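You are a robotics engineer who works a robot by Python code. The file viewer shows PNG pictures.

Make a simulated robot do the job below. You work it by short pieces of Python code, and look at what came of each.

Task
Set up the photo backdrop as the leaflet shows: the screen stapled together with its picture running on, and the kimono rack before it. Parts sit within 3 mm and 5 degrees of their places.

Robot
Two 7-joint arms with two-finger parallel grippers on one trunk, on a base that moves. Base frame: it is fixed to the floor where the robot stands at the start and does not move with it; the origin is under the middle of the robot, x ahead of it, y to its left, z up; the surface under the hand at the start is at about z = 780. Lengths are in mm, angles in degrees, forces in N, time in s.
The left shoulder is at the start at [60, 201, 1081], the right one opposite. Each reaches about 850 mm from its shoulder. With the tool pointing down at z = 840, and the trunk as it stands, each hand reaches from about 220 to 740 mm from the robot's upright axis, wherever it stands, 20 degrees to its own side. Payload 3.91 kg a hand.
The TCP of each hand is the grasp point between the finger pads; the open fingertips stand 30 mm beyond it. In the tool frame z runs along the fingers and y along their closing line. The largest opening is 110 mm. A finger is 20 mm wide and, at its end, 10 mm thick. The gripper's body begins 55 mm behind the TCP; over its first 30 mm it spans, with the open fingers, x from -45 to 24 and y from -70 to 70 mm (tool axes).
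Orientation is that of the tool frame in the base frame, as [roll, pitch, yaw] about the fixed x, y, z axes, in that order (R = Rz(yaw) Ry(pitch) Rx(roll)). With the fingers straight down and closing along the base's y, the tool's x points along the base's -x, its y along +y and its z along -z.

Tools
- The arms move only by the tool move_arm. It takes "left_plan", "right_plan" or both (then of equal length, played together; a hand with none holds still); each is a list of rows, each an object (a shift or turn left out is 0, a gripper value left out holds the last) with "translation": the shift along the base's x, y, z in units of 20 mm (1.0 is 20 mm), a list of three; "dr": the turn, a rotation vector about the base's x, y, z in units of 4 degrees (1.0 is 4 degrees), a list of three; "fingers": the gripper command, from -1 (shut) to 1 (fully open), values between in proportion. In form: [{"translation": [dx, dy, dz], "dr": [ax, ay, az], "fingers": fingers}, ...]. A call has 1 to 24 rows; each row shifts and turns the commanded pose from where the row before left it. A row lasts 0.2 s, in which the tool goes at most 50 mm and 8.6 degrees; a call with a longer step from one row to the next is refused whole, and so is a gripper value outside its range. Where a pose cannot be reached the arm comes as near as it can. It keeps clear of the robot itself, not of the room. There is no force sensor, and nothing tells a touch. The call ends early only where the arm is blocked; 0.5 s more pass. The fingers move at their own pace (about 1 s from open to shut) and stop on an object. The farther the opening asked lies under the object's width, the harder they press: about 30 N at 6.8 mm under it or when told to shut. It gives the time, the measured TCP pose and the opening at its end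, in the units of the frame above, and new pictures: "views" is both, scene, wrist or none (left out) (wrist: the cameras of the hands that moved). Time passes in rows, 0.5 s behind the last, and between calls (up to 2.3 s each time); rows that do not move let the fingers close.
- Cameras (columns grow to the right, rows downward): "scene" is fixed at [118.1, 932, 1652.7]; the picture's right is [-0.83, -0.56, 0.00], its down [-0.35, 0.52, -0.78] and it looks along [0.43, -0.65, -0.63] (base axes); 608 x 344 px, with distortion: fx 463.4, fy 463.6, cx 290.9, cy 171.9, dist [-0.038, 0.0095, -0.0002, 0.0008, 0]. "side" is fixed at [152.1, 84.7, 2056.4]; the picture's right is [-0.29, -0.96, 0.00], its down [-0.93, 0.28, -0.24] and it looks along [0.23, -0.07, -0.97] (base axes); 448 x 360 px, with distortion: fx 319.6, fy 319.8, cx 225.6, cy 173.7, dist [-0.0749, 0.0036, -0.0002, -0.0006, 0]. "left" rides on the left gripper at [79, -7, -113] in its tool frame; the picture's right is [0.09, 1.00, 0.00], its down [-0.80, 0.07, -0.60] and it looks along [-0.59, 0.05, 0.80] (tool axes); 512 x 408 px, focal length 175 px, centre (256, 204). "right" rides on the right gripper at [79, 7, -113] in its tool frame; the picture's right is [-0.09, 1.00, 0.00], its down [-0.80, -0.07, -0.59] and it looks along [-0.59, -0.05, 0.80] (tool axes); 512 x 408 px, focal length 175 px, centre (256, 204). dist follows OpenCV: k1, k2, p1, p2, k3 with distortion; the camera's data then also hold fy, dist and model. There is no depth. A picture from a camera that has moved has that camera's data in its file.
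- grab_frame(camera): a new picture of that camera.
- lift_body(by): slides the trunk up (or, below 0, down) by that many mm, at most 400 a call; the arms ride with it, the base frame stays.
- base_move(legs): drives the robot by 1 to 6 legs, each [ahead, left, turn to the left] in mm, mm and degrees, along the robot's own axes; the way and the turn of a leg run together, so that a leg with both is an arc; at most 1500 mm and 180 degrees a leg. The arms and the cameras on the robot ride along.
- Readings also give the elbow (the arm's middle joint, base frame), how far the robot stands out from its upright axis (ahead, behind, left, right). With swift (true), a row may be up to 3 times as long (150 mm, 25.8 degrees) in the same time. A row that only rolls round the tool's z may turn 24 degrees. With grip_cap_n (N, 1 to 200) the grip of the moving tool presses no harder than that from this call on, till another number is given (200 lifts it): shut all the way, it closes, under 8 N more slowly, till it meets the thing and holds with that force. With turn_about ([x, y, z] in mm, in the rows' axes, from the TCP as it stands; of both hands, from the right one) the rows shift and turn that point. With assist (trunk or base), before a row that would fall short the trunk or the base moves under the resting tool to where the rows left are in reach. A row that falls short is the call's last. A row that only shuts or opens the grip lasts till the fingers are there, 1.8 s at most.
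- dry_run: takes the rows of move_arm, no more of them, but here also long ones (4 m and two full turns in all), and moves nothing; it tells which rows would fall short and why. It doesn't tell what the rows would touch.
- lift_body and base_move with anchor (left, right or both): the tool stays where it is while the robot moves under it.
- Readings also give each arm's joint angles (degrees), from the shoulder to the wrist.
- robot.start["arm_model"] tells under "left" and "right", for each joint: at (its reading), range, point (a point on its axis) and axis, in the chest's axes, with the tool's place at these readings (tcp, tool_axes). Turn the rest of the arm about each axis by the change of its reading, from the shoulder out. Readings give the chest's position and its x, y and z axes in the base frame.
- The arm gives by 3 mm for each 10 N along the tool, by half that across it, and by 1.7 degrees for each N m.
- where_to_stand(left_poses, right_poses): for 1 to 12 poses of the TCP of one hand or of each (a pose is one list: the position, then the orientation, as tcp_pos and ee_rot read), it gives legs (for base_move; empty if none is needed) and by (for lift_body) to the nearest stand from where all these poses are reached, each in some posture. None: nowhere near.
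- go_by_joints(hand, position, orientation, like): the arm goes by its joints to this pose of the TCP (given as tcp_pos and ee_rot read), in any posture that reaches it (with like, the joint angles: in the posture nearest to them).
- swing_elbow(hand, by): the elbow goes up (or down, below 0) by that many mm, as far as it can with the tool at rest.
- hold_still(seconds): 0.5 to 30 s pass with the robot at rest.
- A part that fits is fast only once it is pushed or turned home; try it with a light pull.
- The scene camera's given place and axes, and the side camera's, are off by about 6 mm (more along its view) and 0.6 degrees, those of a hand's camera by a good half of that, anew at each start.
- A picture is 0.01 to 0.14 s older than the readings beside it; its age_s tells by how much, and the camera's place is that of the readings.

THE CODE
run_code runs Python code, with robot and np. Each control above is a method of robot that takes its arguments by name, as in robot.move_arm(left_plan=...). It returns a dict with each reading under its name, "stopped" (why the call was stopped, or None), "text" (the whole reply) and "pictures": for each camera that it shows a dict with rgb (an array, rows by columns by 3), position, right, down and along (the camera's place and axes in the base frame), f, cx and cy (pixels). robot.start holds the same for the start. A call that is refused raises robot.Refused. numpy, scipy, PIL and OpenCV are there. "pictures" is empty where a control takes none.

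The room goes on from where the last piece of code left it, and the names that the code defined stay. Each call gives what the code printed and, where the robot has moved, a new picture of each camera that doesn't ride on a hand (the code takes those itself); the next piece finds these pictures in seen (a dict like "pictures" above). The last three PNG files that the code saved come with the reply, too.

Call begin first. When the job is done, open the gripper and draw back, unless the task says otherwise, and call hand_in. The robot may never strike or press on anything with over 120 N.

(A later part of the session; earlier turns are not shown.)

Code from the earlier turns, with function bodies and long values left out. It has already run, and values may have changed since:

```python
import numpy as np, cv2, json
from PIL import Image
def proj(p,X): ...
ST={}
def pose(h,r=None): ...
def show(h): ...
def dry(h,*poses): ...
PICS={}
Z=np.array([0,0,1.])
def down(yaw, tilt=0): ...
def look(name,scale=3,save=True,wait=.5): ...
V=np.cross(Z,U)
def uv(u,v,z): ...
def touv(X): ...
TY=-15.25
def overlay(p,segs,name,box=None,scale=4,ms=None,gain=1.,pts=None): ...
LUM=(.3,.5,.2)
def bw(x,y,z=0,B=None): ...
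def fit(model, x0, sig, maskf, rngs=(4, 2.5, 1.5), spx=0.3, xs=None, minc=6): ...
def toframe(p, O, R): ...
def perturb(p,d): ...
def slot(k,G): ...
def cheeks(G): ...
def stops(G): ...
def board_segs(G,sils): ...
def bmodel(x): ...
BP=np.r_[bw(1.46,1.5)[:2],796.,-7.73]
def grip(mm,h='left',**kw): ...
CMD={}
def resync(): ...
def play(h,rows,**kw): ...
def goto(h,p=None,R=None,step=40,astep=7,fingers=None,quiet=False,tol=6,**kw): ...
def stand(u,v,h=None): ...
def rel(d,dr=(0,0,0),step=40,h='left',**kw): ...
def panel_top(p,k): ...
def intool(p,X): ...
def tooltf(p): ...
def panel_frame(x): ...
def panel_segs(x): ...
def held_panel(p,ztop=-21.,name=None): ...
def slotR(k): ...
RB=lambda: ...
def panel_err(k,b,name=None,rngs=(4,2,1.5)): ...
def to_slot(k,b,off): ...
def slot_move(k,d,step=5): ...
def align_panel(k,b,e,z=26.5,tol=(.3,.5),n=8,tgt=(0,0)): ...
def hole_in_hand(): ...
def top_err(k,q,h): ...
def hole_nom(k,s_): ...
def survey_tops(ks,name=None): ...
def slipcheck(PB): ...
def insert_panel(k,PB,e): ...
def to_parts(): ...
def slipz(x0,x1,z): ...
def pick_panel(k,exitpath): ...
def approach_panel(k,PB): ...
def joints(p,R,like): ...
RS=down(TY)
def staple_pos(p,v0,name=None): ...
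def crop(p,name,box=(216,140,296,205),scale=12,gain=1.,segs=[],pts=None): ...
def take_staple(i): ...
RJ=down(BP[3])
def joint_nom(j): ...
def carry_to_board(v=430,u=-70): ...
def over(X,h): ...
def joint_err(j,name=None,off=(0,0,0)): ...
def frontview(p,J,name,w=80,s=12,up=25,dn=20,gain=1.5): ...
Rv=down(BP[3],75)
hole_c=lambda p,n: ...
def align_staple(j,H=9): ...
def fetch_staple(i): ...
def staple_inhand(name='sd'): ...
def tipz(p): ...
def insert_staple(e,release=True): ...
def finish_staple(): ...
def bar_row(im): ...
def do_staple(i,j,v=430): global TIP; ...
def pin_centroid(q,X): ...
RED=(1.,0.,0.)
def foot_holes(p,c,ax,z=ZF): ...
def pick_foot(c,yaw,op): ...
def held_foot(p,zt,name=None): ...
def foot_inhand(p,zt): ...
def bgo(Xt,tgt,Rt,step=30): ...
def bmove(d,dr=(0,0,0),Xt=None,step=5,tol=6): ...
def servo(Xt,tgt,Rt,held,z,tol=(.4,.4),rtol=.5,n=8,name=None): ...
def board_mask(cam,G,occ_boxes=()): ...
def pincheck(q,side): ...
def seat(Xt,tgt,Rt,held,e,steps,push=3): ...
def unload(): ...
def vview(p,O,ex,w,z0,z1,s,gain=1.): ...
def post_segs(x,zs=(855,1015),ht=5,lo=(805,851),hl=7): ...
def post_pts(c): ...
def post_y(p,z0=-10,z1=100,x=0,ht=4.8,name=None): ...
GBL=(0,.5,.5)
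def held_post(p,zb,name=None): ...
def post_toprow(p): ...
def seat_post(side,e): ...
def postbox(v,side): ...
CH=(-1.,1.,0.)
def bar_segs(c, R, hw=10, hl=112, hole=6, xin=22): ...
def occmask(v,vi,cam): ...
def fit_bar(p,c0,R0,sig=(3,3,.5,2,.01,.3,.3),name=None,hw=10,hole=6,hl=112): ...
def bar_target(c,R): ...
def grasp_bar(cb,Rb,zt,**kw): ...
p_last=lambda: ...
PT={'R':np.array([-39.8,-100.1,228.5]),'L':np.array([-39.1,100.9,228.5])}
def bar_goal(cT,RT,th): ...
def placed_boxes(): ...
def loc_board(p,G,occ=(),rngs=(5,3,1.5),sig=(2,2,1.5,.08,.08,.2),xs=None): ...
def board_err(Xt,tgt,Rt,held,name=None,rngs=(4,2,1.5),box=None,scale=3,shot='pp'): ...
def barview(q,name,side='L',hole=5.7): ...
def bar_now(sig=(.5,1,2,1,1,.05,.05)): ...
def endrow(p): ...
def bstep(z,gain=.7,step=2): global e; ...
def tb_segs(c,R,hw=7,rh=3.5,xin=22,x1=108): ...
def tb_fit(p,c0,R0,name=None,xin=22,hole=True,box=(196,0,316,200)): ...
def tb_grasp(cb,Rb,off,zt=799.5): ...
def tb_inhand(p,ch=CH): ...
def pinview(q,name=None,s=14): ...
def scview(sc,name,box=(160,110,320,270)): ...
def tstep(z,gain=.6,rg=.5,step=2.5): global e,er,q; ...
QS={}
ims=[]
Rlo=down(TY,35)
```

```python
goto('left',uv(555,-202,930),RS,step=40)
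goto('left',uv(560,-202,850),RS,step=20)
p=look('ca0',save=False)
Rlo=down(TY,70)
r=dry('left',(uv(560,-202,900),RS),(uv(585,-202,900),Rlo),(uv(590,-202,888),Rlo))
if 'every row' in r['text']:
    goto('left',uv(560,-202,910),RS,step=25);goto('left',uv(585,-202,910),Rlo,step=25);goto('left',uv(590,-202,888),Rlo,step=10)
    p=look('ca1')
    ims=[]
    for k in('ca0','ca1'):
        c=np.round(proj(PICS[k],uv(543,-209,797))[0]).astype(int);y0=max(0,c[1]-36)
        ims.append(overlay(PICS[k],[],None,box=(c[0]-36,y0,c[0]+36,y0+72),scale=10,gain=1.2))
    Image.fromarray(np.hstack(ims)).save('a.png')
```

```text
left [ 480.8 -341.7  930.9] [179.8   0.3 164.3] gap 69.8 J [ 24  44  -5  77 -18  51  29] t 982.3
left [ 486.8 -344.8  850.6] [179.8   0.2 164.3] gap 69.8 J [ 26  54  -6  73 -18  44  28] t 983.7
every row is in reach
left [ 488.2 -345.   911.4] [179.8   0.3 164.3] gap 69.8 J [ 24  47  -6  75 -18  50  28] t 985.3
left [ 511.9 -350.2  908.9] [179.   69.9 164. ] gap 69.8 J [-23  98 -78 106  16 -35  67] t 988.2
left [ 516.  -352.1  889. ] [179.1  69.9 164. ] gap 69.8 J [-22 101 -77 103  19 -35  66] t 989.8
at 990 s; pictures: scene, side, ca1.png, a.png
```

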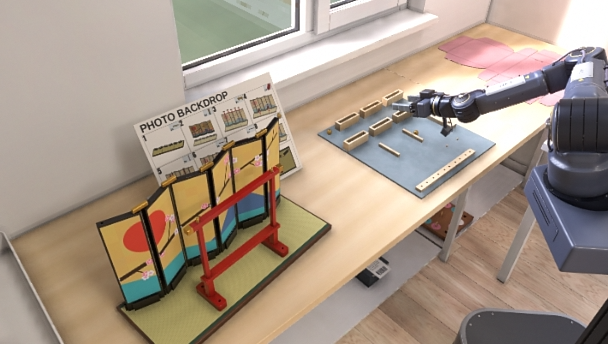

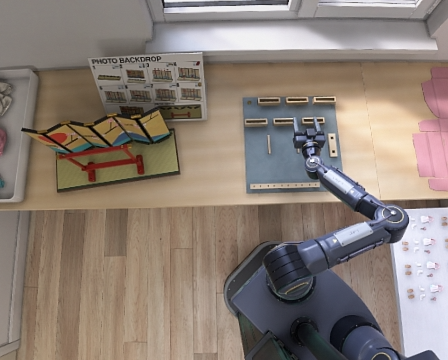

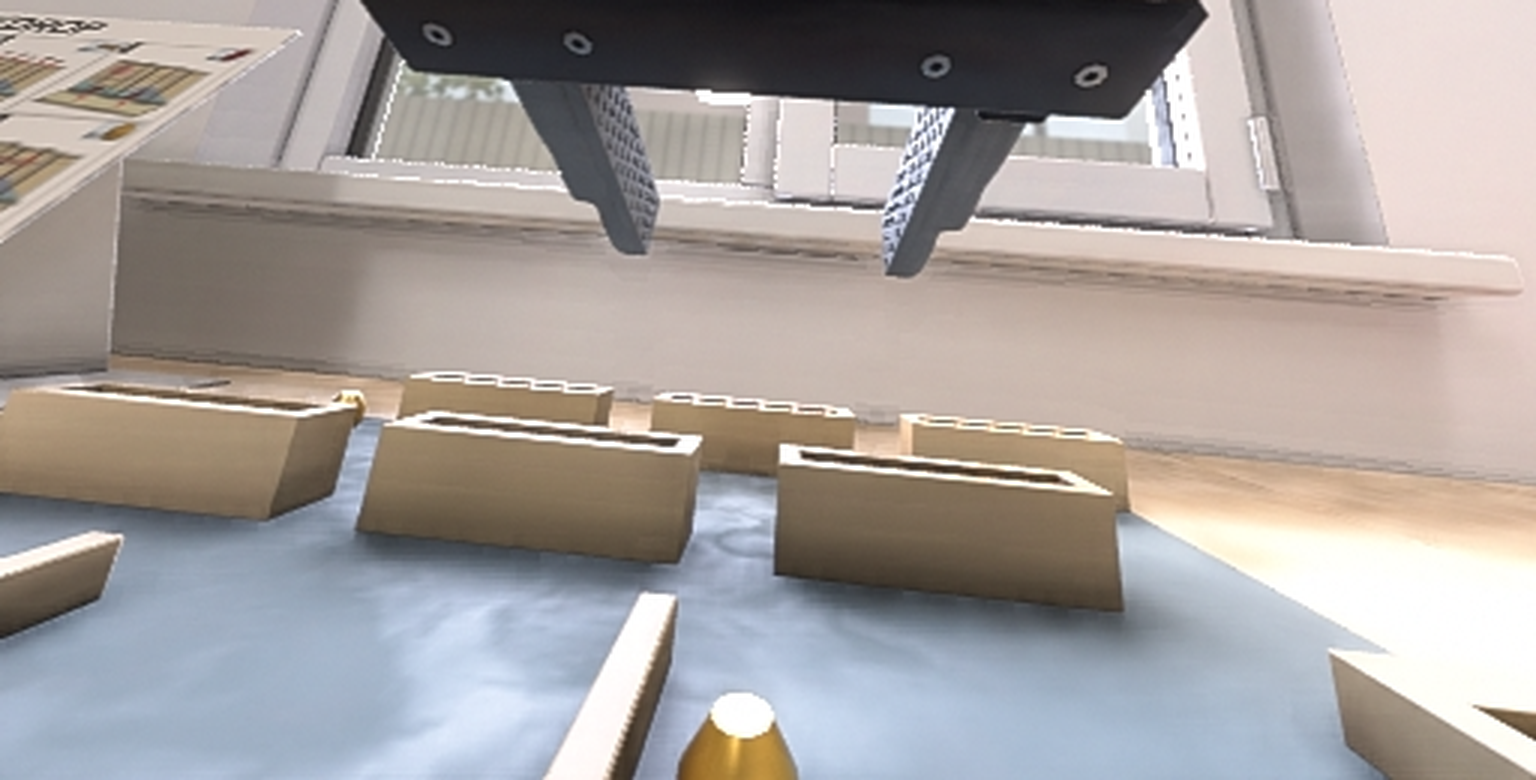

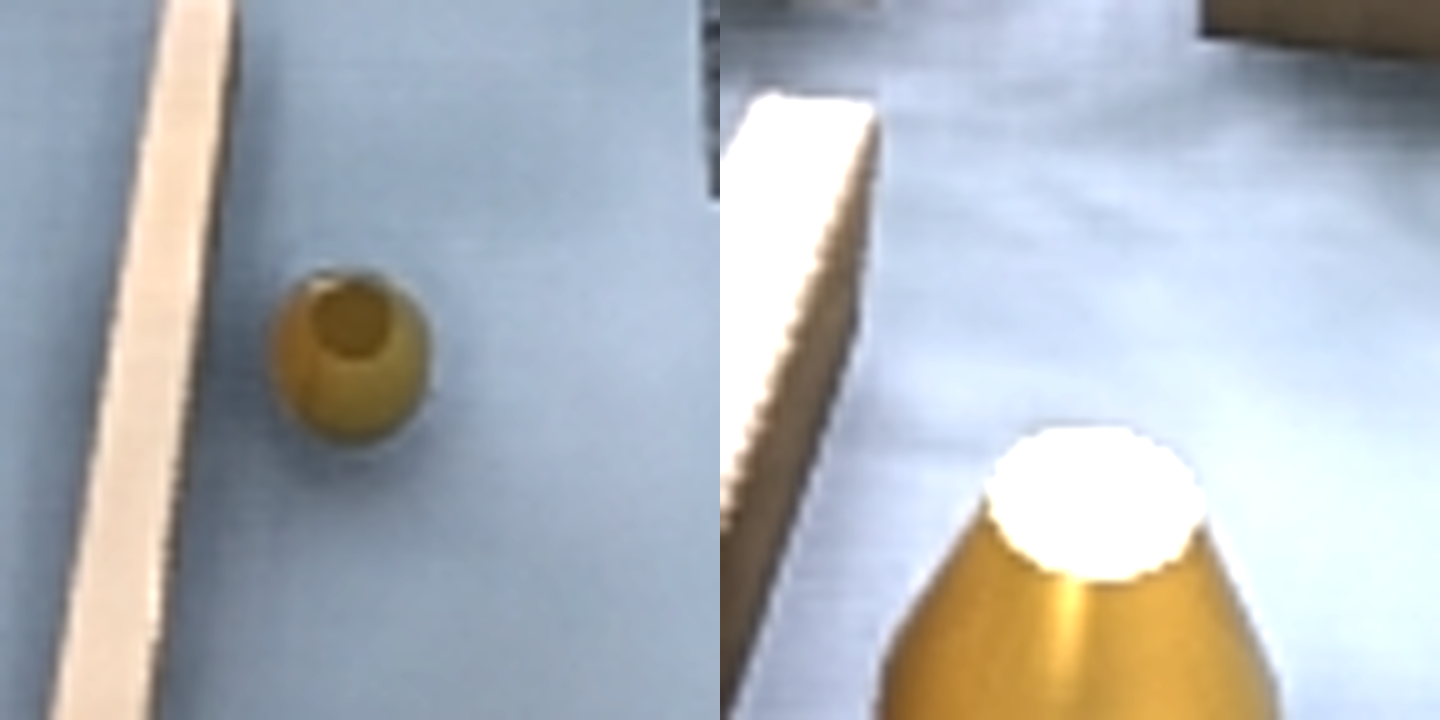

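```python
print(ST['left_elbow'])
goto('left',uv(550,-202,886),Rlo,step=12);print(ST['left_elbow'])
p=look('ca2',save=False)
def cpx(k,X,w=36,s=10,gain=1.):
    c=np.round(proj(PICS[k],X)[0]).astype(int);y0=max(0,c[1]-w)
    return overlay(PICS[k],[],None,box=(c[0]-w,y0,c[0]+w,y0+2*w),scale=s,gain=gain)
Image.fromarray(cpx('ca2',uv(543,-209,797),30,14)).save('a.png')
Image.fromarray(vview(p,uv(543.5,-209+20,0),-V,40,780,820,20)).save('b.png')
```

```text
[77.3, -402.0, 1114.6]
left [ 478.2 -341.   887.2] [179.1  69.9 164. ] gap 69.8 J [-27 104 -75 110  22 -37  68] t 991.7
[41.6, -402.7, 1110.8]
at 992 s; pictures: scene, side, a.png, b.png
```

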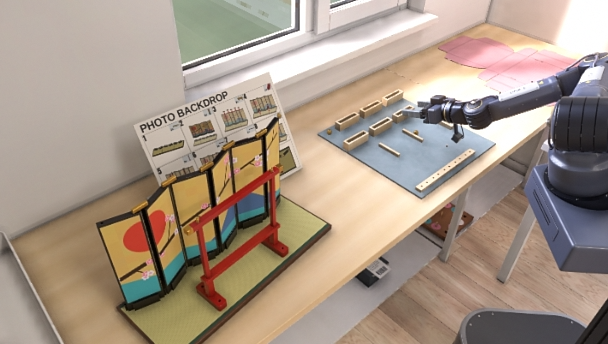

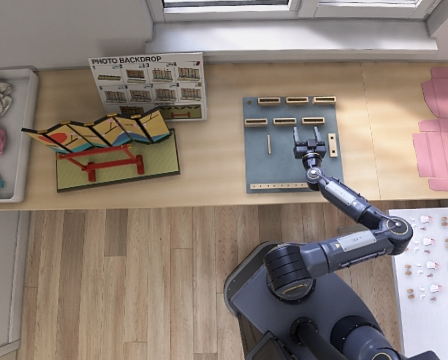

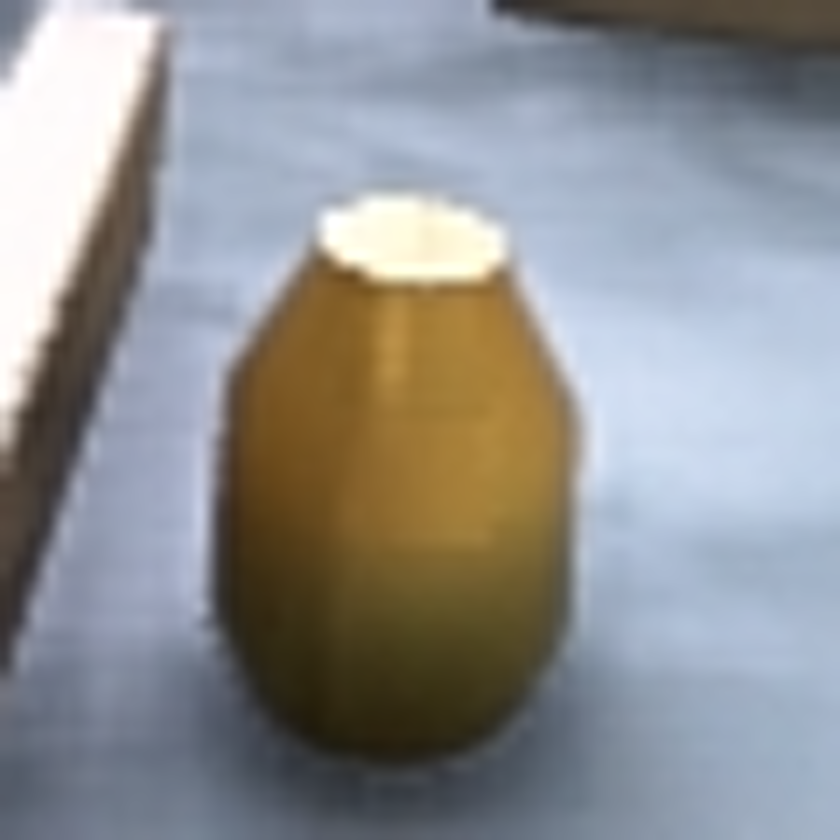

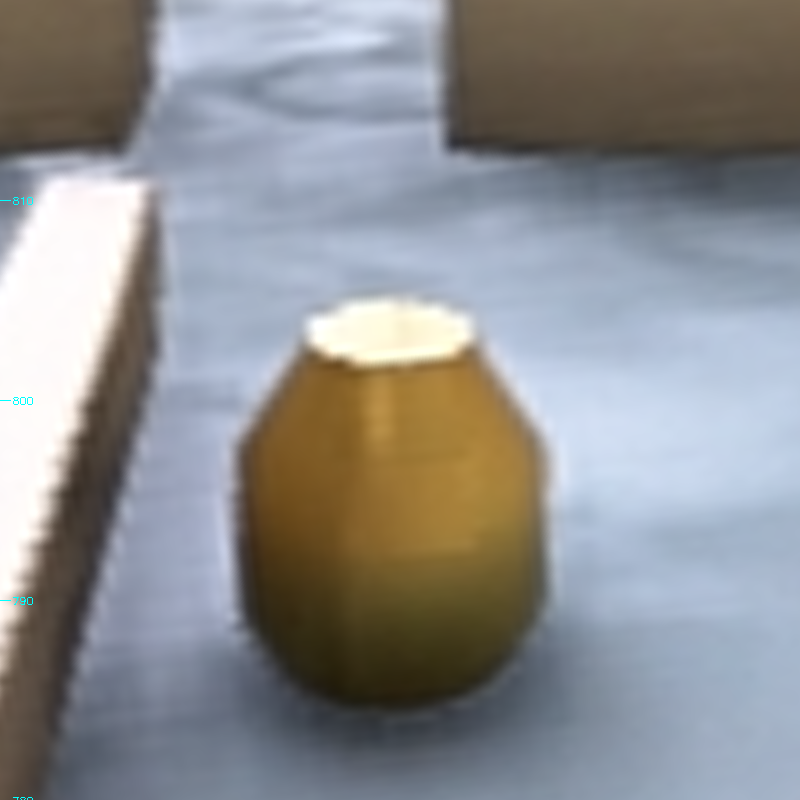

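```python
print(LUM,RED,CH,GBL)
from scipy.spatial import ConvexHull
PROF=np.array([[6,0],[8,2.7],[8,9.5],[4.1,16]],float)
ANG=np.radians(np.arange(0,360,15))
def cap_pts(c,R=np.eye(3),prof=None):
    prof=PROF if prof is None else prof
    return c+np.array([[r*np.cos(a),r*np.sin(a),z] for r,z in prof for a in ANG])@R.T
def cap_fit(views,c0,R0=np.eye(3),sig=(3,3,.3),ch=None,free=False,mask=None,name=None,rngs=(4,2,1.2)):
    ch=CH if ch is None else ch;c=np.array(c0,float);prof=PROF.copy()
    for it in range(2):
        hs=[ConvexHull(proj(p,cap_pts(c,R0,prof))).vertices for p in views]
        def model(v):
            cc=c0+R0@v[:3];pr=PROF+(v[3:].reshape(4,2) if free else 0);P=cap_pts(cc,R0,pr);ctr=cc+R0[:,2]*7
            return [(p,[(P[a],P[b],((P[a]+P[b])/2-ctr)/8,ch) for a,b in zip(h,np.roll(h,-1))]) for p,h in zip(views,hs)]
        s=np.r_[sig,[.7,.01,.3,.7,.3,.7,.5,.7]] if free else np.array(sig,float)
        v,inf=fit(model,np.zeros(len(s)),s,mask or occmask,rngs if it==0 else rngs[1:],spx=.25,xs=None if it==0 else v)
        c=c0+R0@v[:3];prof=PROF+(v[3:].reshape(4,2) if free else 0)
    print('cap fit',v[:3],'sd',inf['sd'][:3],'mad %.2f'%inf['mad'],inf['n'],prof.ravel() if free else '')
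    if name:
        ims=[]
        for vi,(p,segs) in enumerate(model(v)):
            cc=np.round(proj(p,c+R0[:,2]*7)[0]).astype(int);y0=max(0,cc[1]-25)
            ims.append(overlay(p,segs,None,box=(cc[0]-25,y0,cc[0]+25,y0+50),scale=12,ms=[m for m in inf['ms'] if m[0]==vi],gain=1.2))
        Image.fromarray(np.hstack(ims)).save(name+'.png')
    return (c,prof) if free else c
cc,prof=cap_fit([PICS['ca0'],PICS['ca2']],uv(543.5,-208.7,787.7),sig=(3,3,1),free=True,name='a');print(touv(cc))
goto('left',uv(540,-202,990),Rlo,step=25)
RPc=down(TY-90)
r=dry('left',(uv(520,-202,1000),down(TY,30)),(uv(520,-202,1000),RS))
```

```text
(0.3, 0.5, 0.2) (1.0, 0.0, 0.0) (-1.0, 1.0, 0.0) (0, 0.5, 0.5)
cap fit [-0.01  0.17  0.08] sd [0.15 0.05 0.41] mad 0.18 54 [ 6.45 -0.    7.51  3.12  7.63  9.25  3.81 16.02]
[ 543.44 -208.54  787.78]
left [ 466.7 -337.1  991.7] [179.   69.8 163.9] gap 69.8 J [-34  86 -81 120   7 -36  66] t 993.6
every row is in reach
at 994 s; pictures: scene, side, a.png
```

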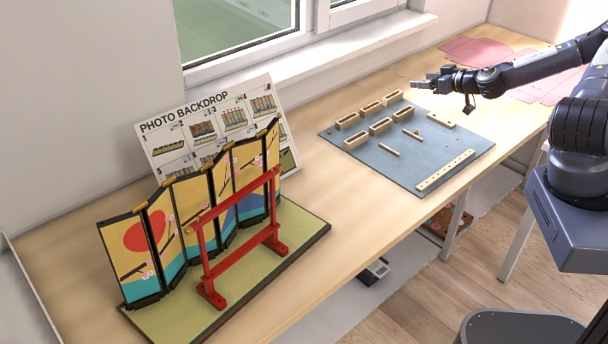

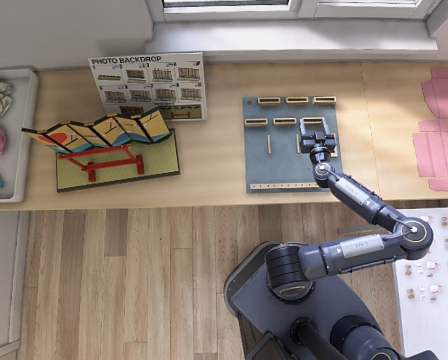

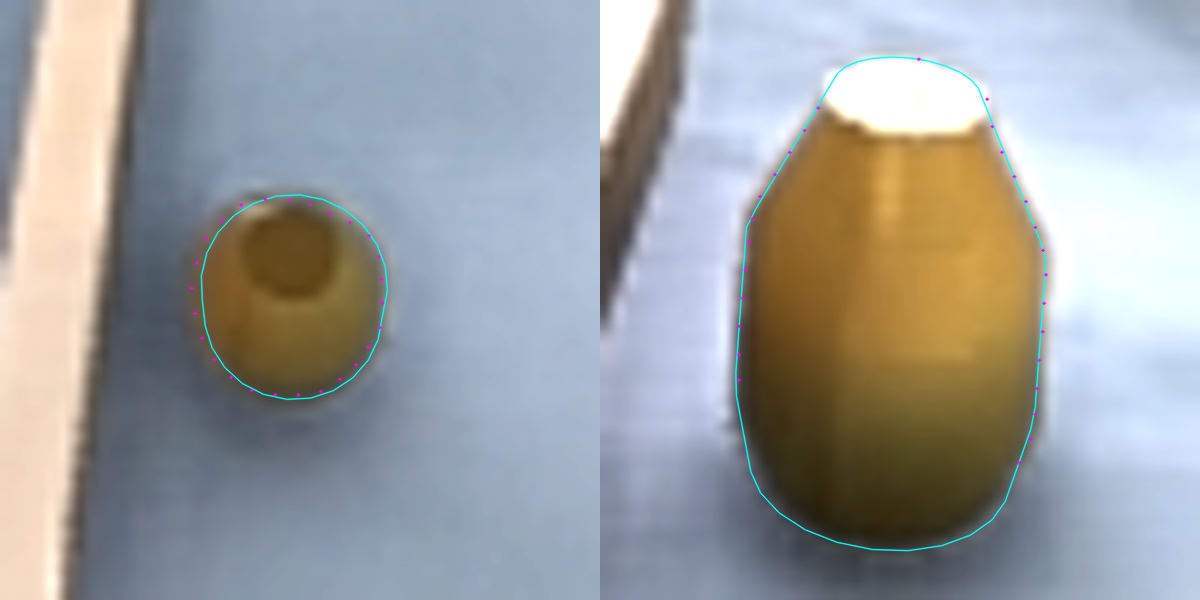

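```python
BLU=(0.,0.,1.)
cc,prof=cap_fit([PICS['ca0'],PICS['ca2']],uv(543.5,-208.7,787.7),sig=(3,3,1),free=True,name='a',ch=BLU);print(touv(cc))
goto('left',uv(520,-202,1040),down(TY,35),step=25)
joints(uv(520,-190,1050),RS,[20,5,-15,90,-15,75,20])
goto('left',uv(543.5,-208.7,900),RPc,step=35,fingers=36/55-1)
goto('left',uv(543.5,-208.7,846),RPc,step=15)
p=look('la');c1=cap_fit([p],np.r_[cc[:2],787.7],sig=(3,3,.01),ch=BLU,name='b');print(touv(c1),touv(p['T'][0]))
```

```text
cap fit [-0.12  0.21 -0.  ] sd [0.13 0.04 0.13] mad 0.12 70 [ 5.94  0.    7.68  2.76  7.74  9.62  4.43 14.77]
[ 543.33 -208.53  787.7 ]
left [ 449.8 -331.3 1040.5] [179.4  35.1 164.4] gap 69.8 J [-27  31 -56 109 -32  14  54] t 995.0
left [ 452.3 -319.7 1050.5] [179.8   0.  164.7] gap 69.8 J [ 21  28  -3  82 -19  63  30] t 997.1
None [257.1, -120.3, 1396.0]
left [ 469.9 -344.3  899.3] [-179.6    0.1   74.7] gap 36.2 J [ 36  47  13  78 -36  51 -49] t 1000.2
left [ 469.2 -345.3  843.9] [-179.8    0.1   74.9] gap 36.2 J [ 36  54  11  77 -38  46 -48] t 1002.0
cap fit [ 0.41 -1.25 -0.  ] sd [0.09 0.09 0.01] mad 0.18 26 
[ 544.06 -209.63  787.7 ] [ 543.09 -209.47  844.36]
at 1003 s; pictures: scene, side, a.png, la.png, b.png
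```

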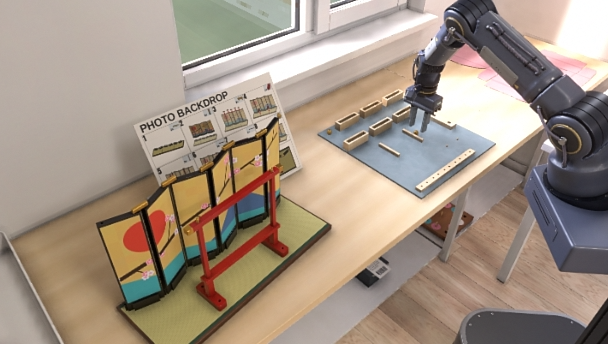

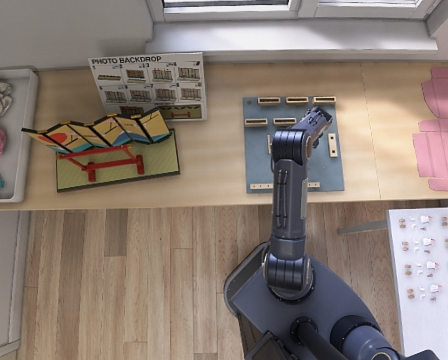

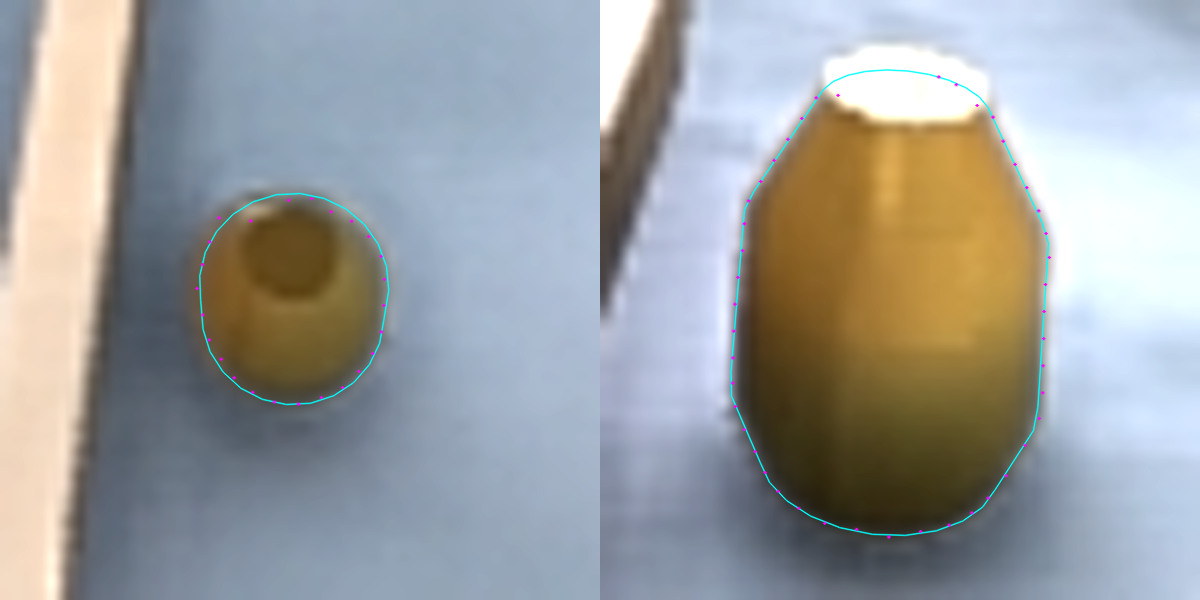

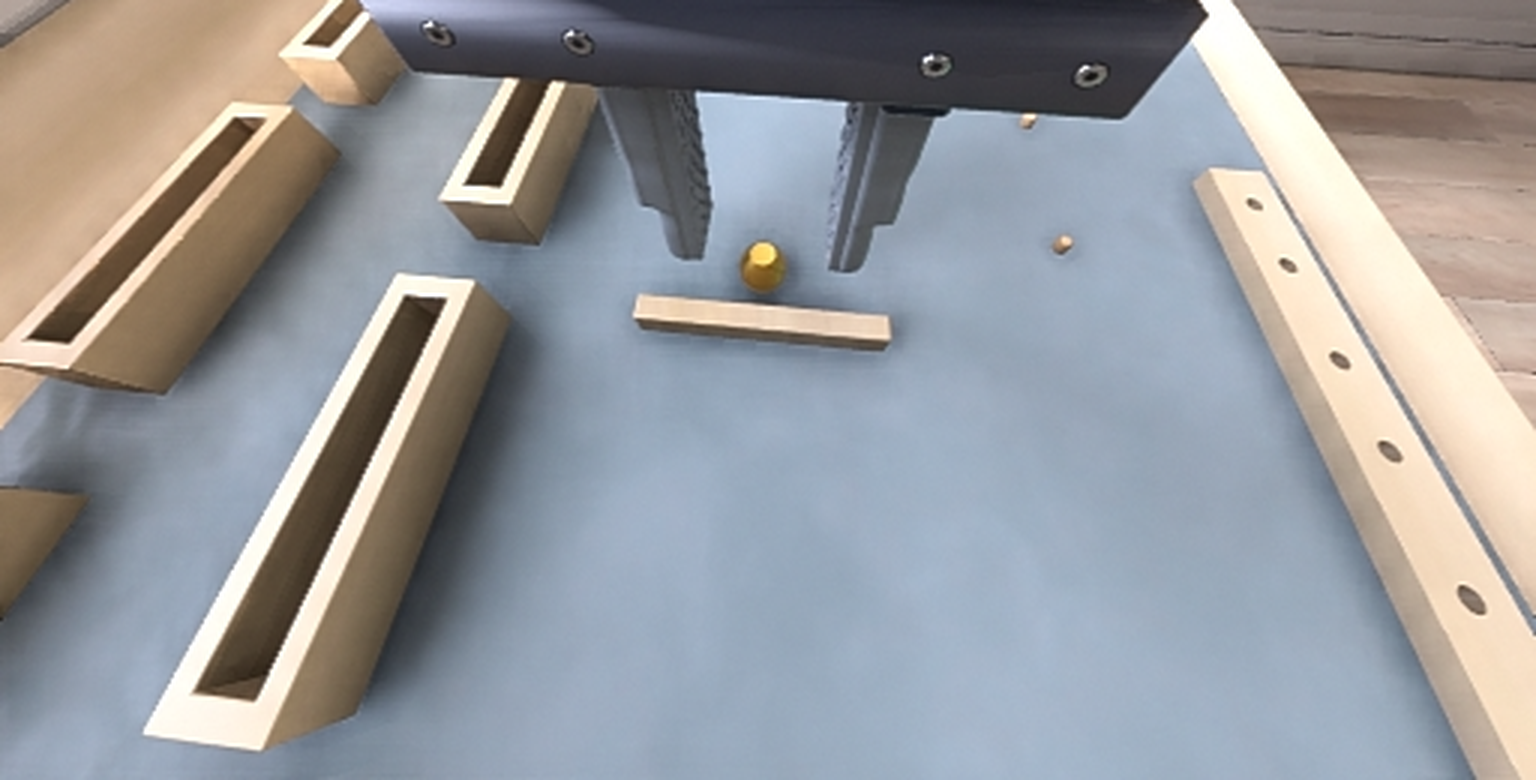

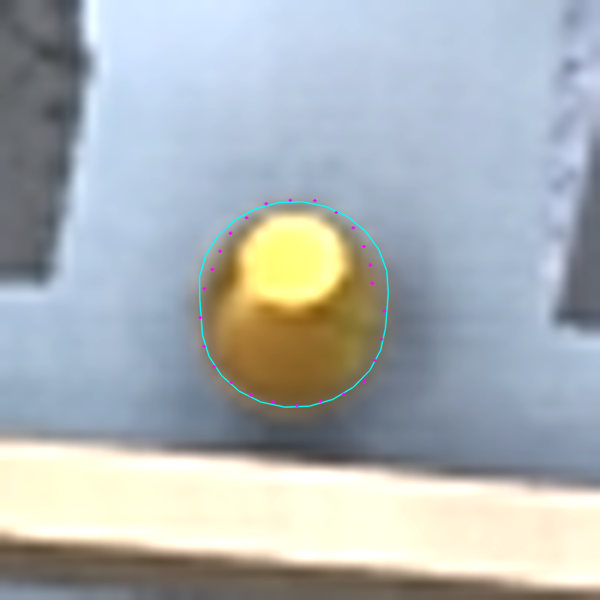

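```python
PROF=np.array([[6,0],[7.75,2.8],[7.75,9.5],[4.1,16]],float)
def cap_center(c1,zt=819.2):
    for i in range(6):
        d=np.r_[c1[:2],zt]-p_last()['T'][0];print('  d',touv(d)-touv(np.zeros(3)))
        if i>0 and np.abs(d[:2]).max()<.6 and abs(d[2])<.5: break
        if i==0: rel(d+Z*4,step=6)
        else: rel(d*(1 if i==1 else .75),step=3)
        p=look('la',save=False);c1=cap_fit([p],np.r_[c1[:2],787.7],sig=(3,3,.01),ch=BLU,name='b')
    return c1
c1=cap_center(c1);print(touv(c1),touv(p_last()['T'][0]),intool(p_last(),c1))
crop(p_last(),'a',box=(216,140,296,205))
```

```text
d [  0.97  -0.16 -25.16]
cap fit [-0.77  0.63 -0.  ] sd [0.1  0.09 0.01] mad 0.33 25 
  d [ 0.78  0.97 -4.49]
cap fit [-0.09 -0.58 -0.  ] sd [0.09 0.08 0.01] mad 0.17 27 
  d [-0.36 -0.18  0.68]
cap fit [-0.04 -0.02 -0.  ] sd [0.09 0.08 0.01] mad 0.22 27 
  d [-0.41 -0.14  0.63]
cap fit [ 0.03 -0.27 -0.  ] sd [0.09 0.08 0.01] mad 0.30 28 
  d [ 0.42 -0.15 -1.69]
cap fit [ 1.57  0.82 -0.  ] sd [0.09 0.08 0.01] mad 0.19 28 
  d [-0.88 -0.81 -0.97]
cap fit [-1.1   0.63 -0.  ] sd [0.08 0.09 0.01] mad 0.19 24 
[ 543.35 -208.57  787.7 ] [ 543.17 -208.33  818.34] [-0.14  0.25 30.64]
at 1009 s; pictures: scene, side, b.png, a.png
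```

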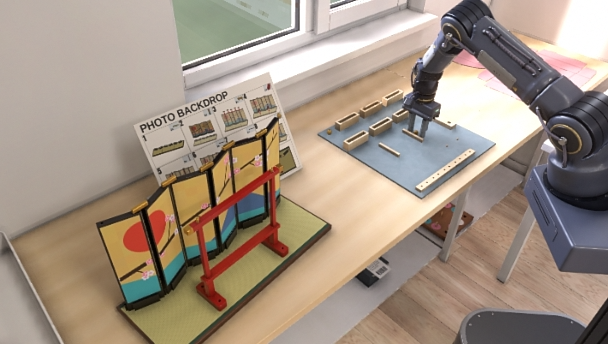

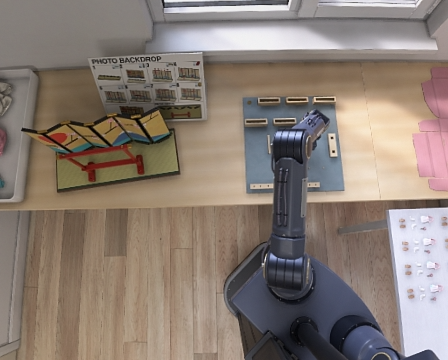

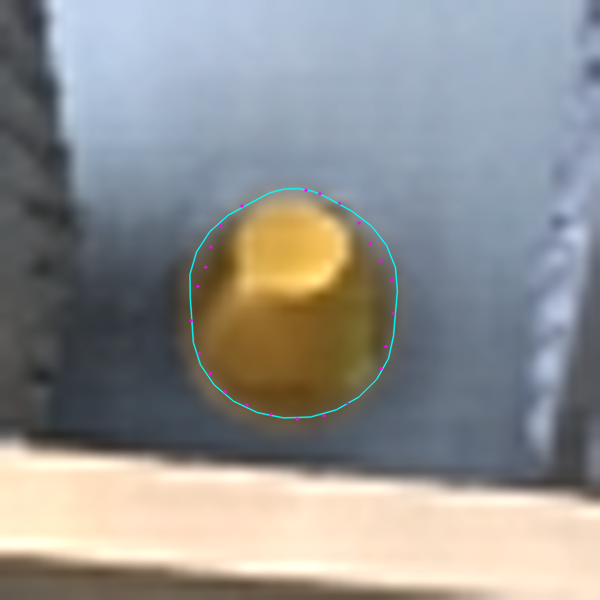

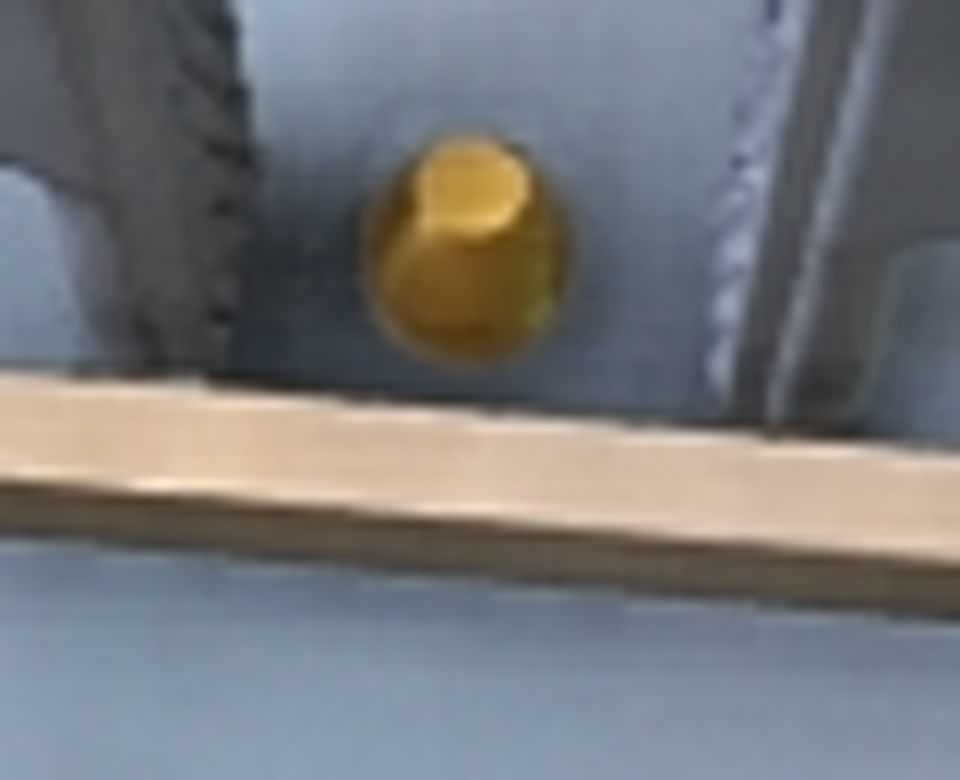

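```python
print(CMD['left'][0][2])
grip(0)
p=look('cb',save=False);zT=p['T'][0][2];print(zT)
def disc(q,X,r=4.1,ch=RED,pol=-1,R=np.eye(3),name=None):
    an=np.radians(np.arange(0,361,30))
    def model(v):
        c=X+R@[v[0],v[1],0];P=[c+R@[(r+v[2])*np.cos(a),(r+v[2])*np.sin(a),0] for a in an]
        return [(q,[(P[i],P[i+1],None if pol is None else pol*((P[i]+P[i+1])/2-c)/r,ch) for i in range(12)])]
    v,inf=fit(model,np.zeros(3),(2,2,.3),lambda *a:None,(2.5,1.5,1.2),spx=.25,minc=4)
    c=X+R@[v[0],v[1],0];print('disc',c,'dr %.2f mad %.2f'%(v[2],inf['mad']),inf['n'])
    cc=np.round(proj(q,c)[0]).astype(int)
    im=overlay(q,model(v)[0][1],name,box=(cc[0]-20,cc[1]-26,cc[0]+20,cc[1]+14),scale=12,ms=inf['ms'],gain=1.2)
    return c,im
zb=zT-787.7
ims=[]
for k in('la','cb'):
    c,im=disc(tooltf(PICS[k]),np.array([0,0,zb-16.]));ims.append(im)
rel(Z*10,step=4);rel(Z*30,step=12)
p=look('cc',save=False);c,im=disc(tooltf(p),np.array([0,0,zb-16.]));ims.append(im)
Image.fromarray(np.hstack(ims)).save('a.png')
c2=cap_fit([tooltf(p)],np.array([0,0,zb]),np.diag([1.,-1,-1]),sig=(3,3,.01),ch=(-1.,0,1.),name='b');print(c2)
```

```text
819.3416334372714
gap 14.5
818.9278131236542
disc [ 0.41  0.32 15.23] dr 0.01 mad 0.05 12
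disc [ 1.59 -0.18 15.23] dr 0.02 mad 0.07 12
disc [ 1.84 -0.16 15.23] dr -0.10 mad 0.18 12
cap fit [ 1.42  0.09 -0.  ] sd [0.1  0.23 0.01] mad 0.36 13 
[ 1.42 -0.09 31.23]
at 1013 s; pictures: scene, side, a.png, b.png
```

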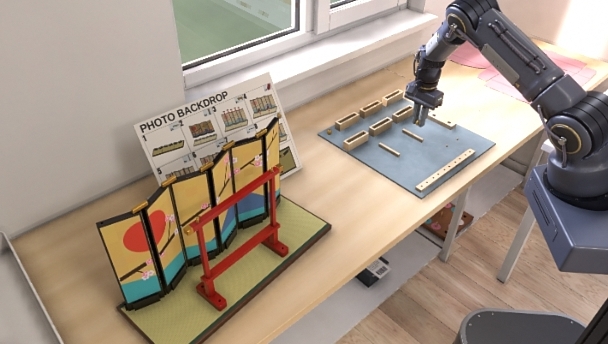

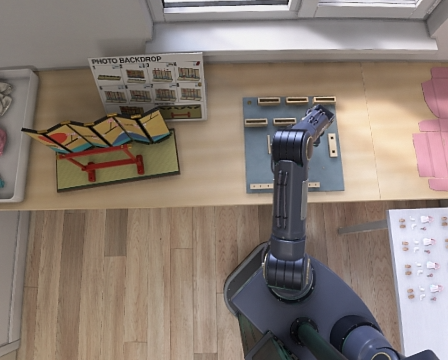

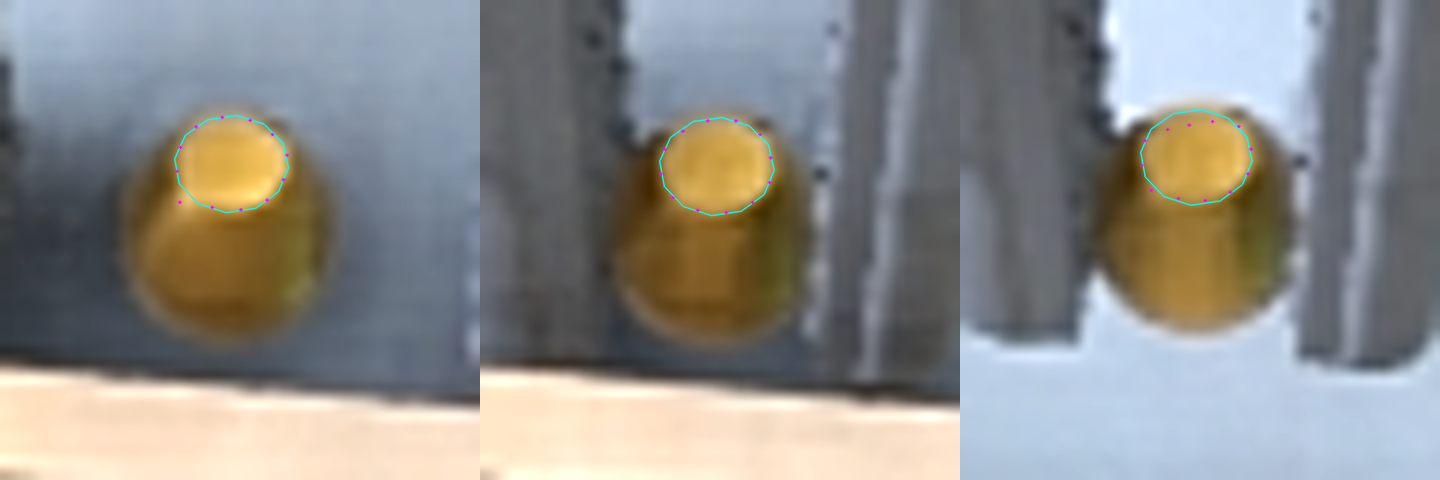

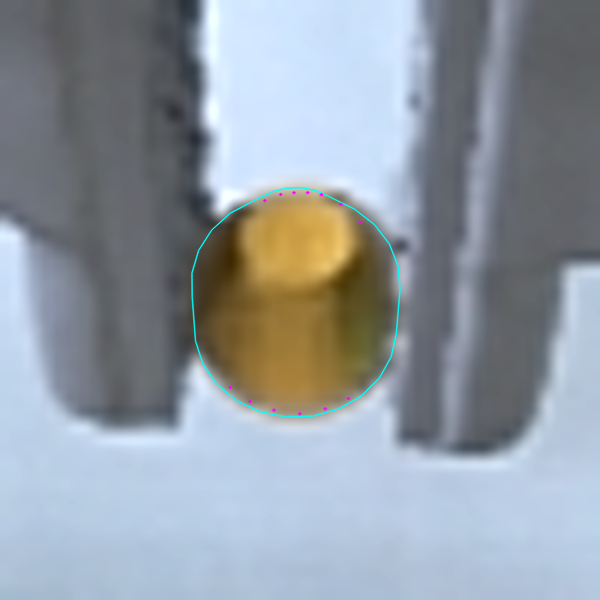

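```python
XC=np.array([1.6,-.15,31.2]);disc0=c.copy()
goto('left',uv(500,-170,960),RPc,step=30,quiet=True)
goto('left',uv(440,-60,1115),RJ,step=30)
stand(-140,430,-45)
HC=[(XC-[0,0,8],(9,9,9))];RJB=RB().T@RJ
TIP={s_:PT[s_]+Z*19.8 for s_ in'LR'}
bgo(XC,TIP['R']+Z*35,RJB,step=30)
e=servo(XC,TIP['R'],RJB,HC,20,tol=(.6,.6),rtol=.6,name='a')
p=PICS['pp'];c,im=disc(tooltf(p),disc0)
e,er,q,inf=board_err(XC,TIP['R'],RJB,HC)
def capview(q,s_,name=None,s=12):
    t,R=q['T'];cb_=t+R@XC;an=np.radians(np.arange(0,361,30));segs=[]
    for c_,r in((TIP[s_],2.2),(TIP[s_]-Z*8,2.9),(cb_,6)):
        P=[c_+[r*np.cos(a),r*np.sin(a),0] for a in an];segs+=[(P[i],P[i+1]) for i in range(12)]
    box=(232,136,282,196)
    im=np.hstack([overlay(q,segs,None,box=box,scale=s,gain=1.3),overlay(q,[],None,box=box,scale=s,gain=1.3)])
    if name: Image.fromarray(im).save(name+'.png')
    return im
capview(q,'R','b')
```

```text
left [ 407.7 -173.6 1113.9] [-179.8   -0.1  172.1] gap 14.5 J [ 35   3   0 100 -18  66  25] t 1017.9
stand [-151.02  428.26] -46.0 tcp [ 406.96  517.83 1114.6 ]
err [ 0.44 -1.38 35.52] rot [-0.14  0.08 -0.03] | corr [-0.46 -0.67  0.85 -0.01 -0.02 -0.04] n 212 mad 0.11 cmd-pos z 0.4
err [-0.46  1.59 19.94] rot [-0.2   0.06 -0.04] | corr [ 0.02  0.59  1.21  0.06 -0.01 -0.02] n 217 mad 0.10 cmd-pos z 0.8
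err [ 0.18  0.15 19.19] rot [-0.16  0.11 -0.03] | corr [ 0.28  0.92  0.98  0.04 -0.02  0.01] n 218 mad 0.11 cmd-pos z 1.3
disc [ 1.1   0.18 15.23] dr 0.10 mad 0.48 11
err [ 0.15  0.15 19.2 ] rot [-0.17  0.11 -0.03] | corr [ 0.3   0.94  0.98  0.03 -0.02  0.01] n 218 mad 0.11 cmd-pos z 1.3
at 1026 s; pictures: scene, side, a.png, b.png
```

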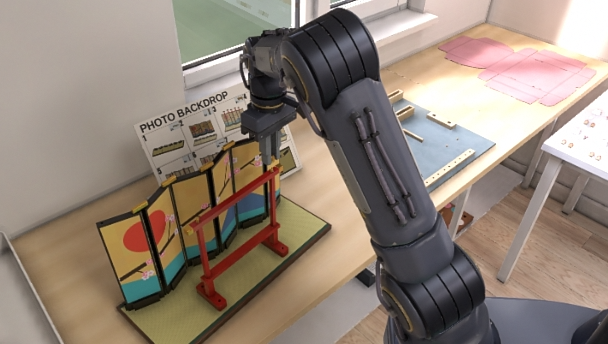

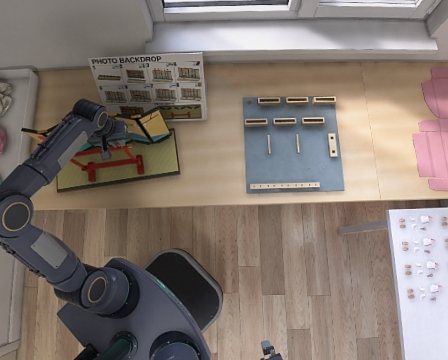

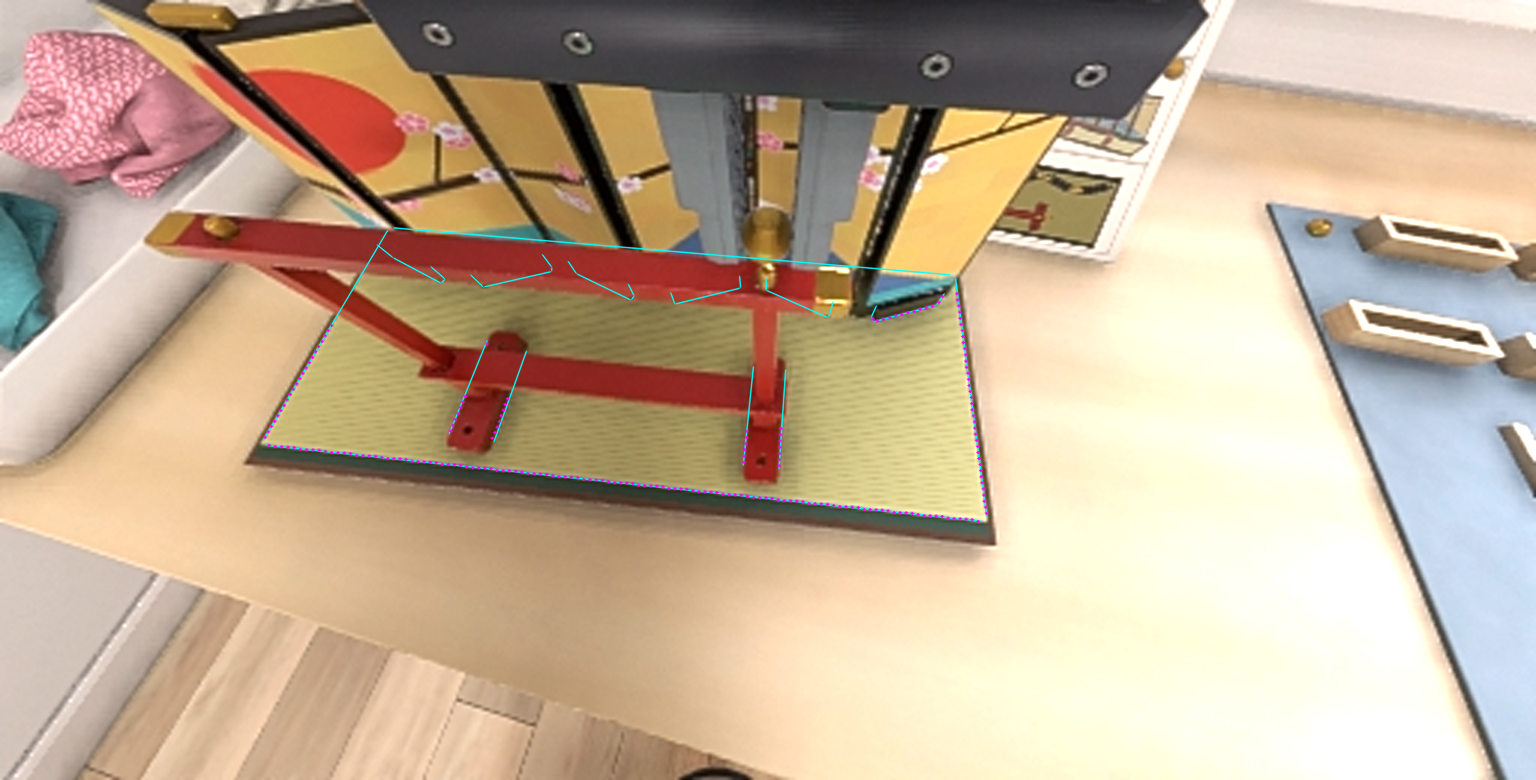

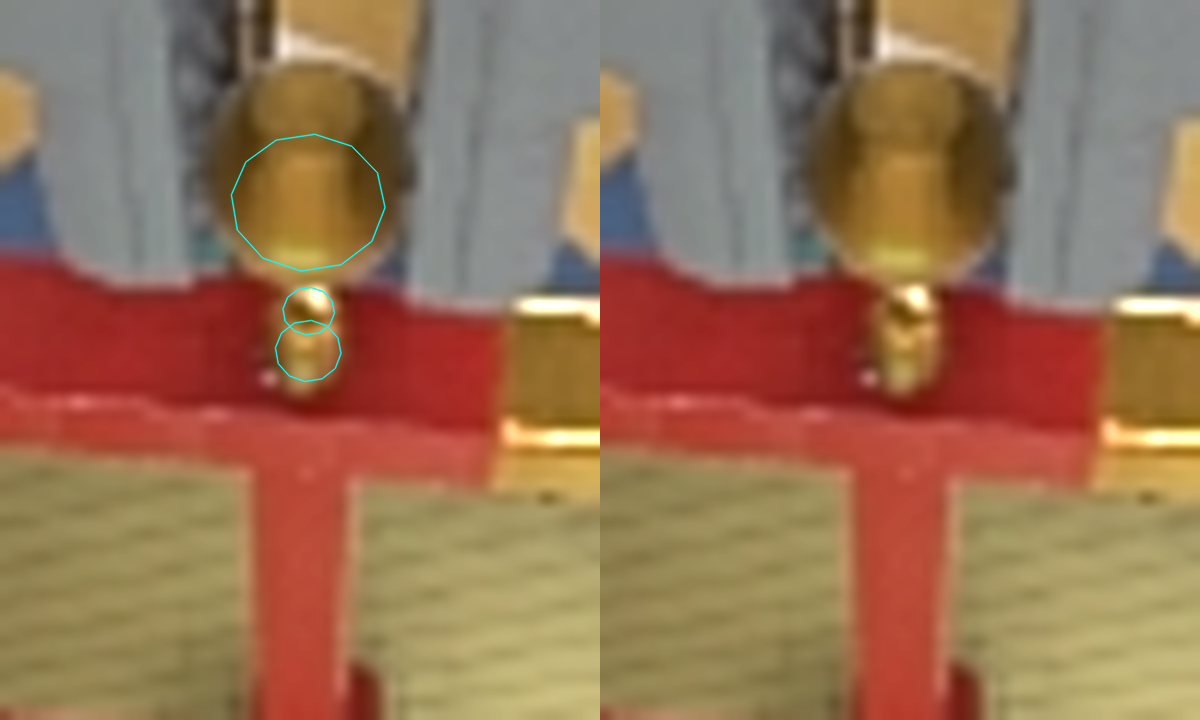

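```python
qA=q
RQ2=down(BP[3]-90);RQB=RB().T@RQ2
bmove([0,0,6],step=6)
bmove([0,0,0],[0,0,-90],XC,step=20)
e=servo(XC,TIP['R'],RQB,HC,24,tol=(.6,.6),rtol=.6,name='a')
e,er,q,inf=board_err(XC,TIP['R'],RQB,HC);qB=q
capview(q,'R','b')
Image.fromarray(np.hstack([crop(x,None,box=(240,160,272,196),scale=14,gain=1.2) for x in(PICS['cc'],qA,qB)])).save('c.png')
```

```text
err [ 0.2  -0.51 24.81] rot [ 0.09  0.15 -0.15] | corr [-0.34 -1.11  1.03 -0.   -0.01 -0.08] n 134 mad 0.16 cmd-pos z 1.7
err [ 0.31 -0.41 25.05] rot [ 0.09  0.15 -0.11] | corr [-0.3  -1.03  1.17  0.   -0.01 -0.09] n 136 mad 0.17 cmd-pos z 1.6
at 1031 s; pictures: scene, side, a.png, b.png, c.png
```

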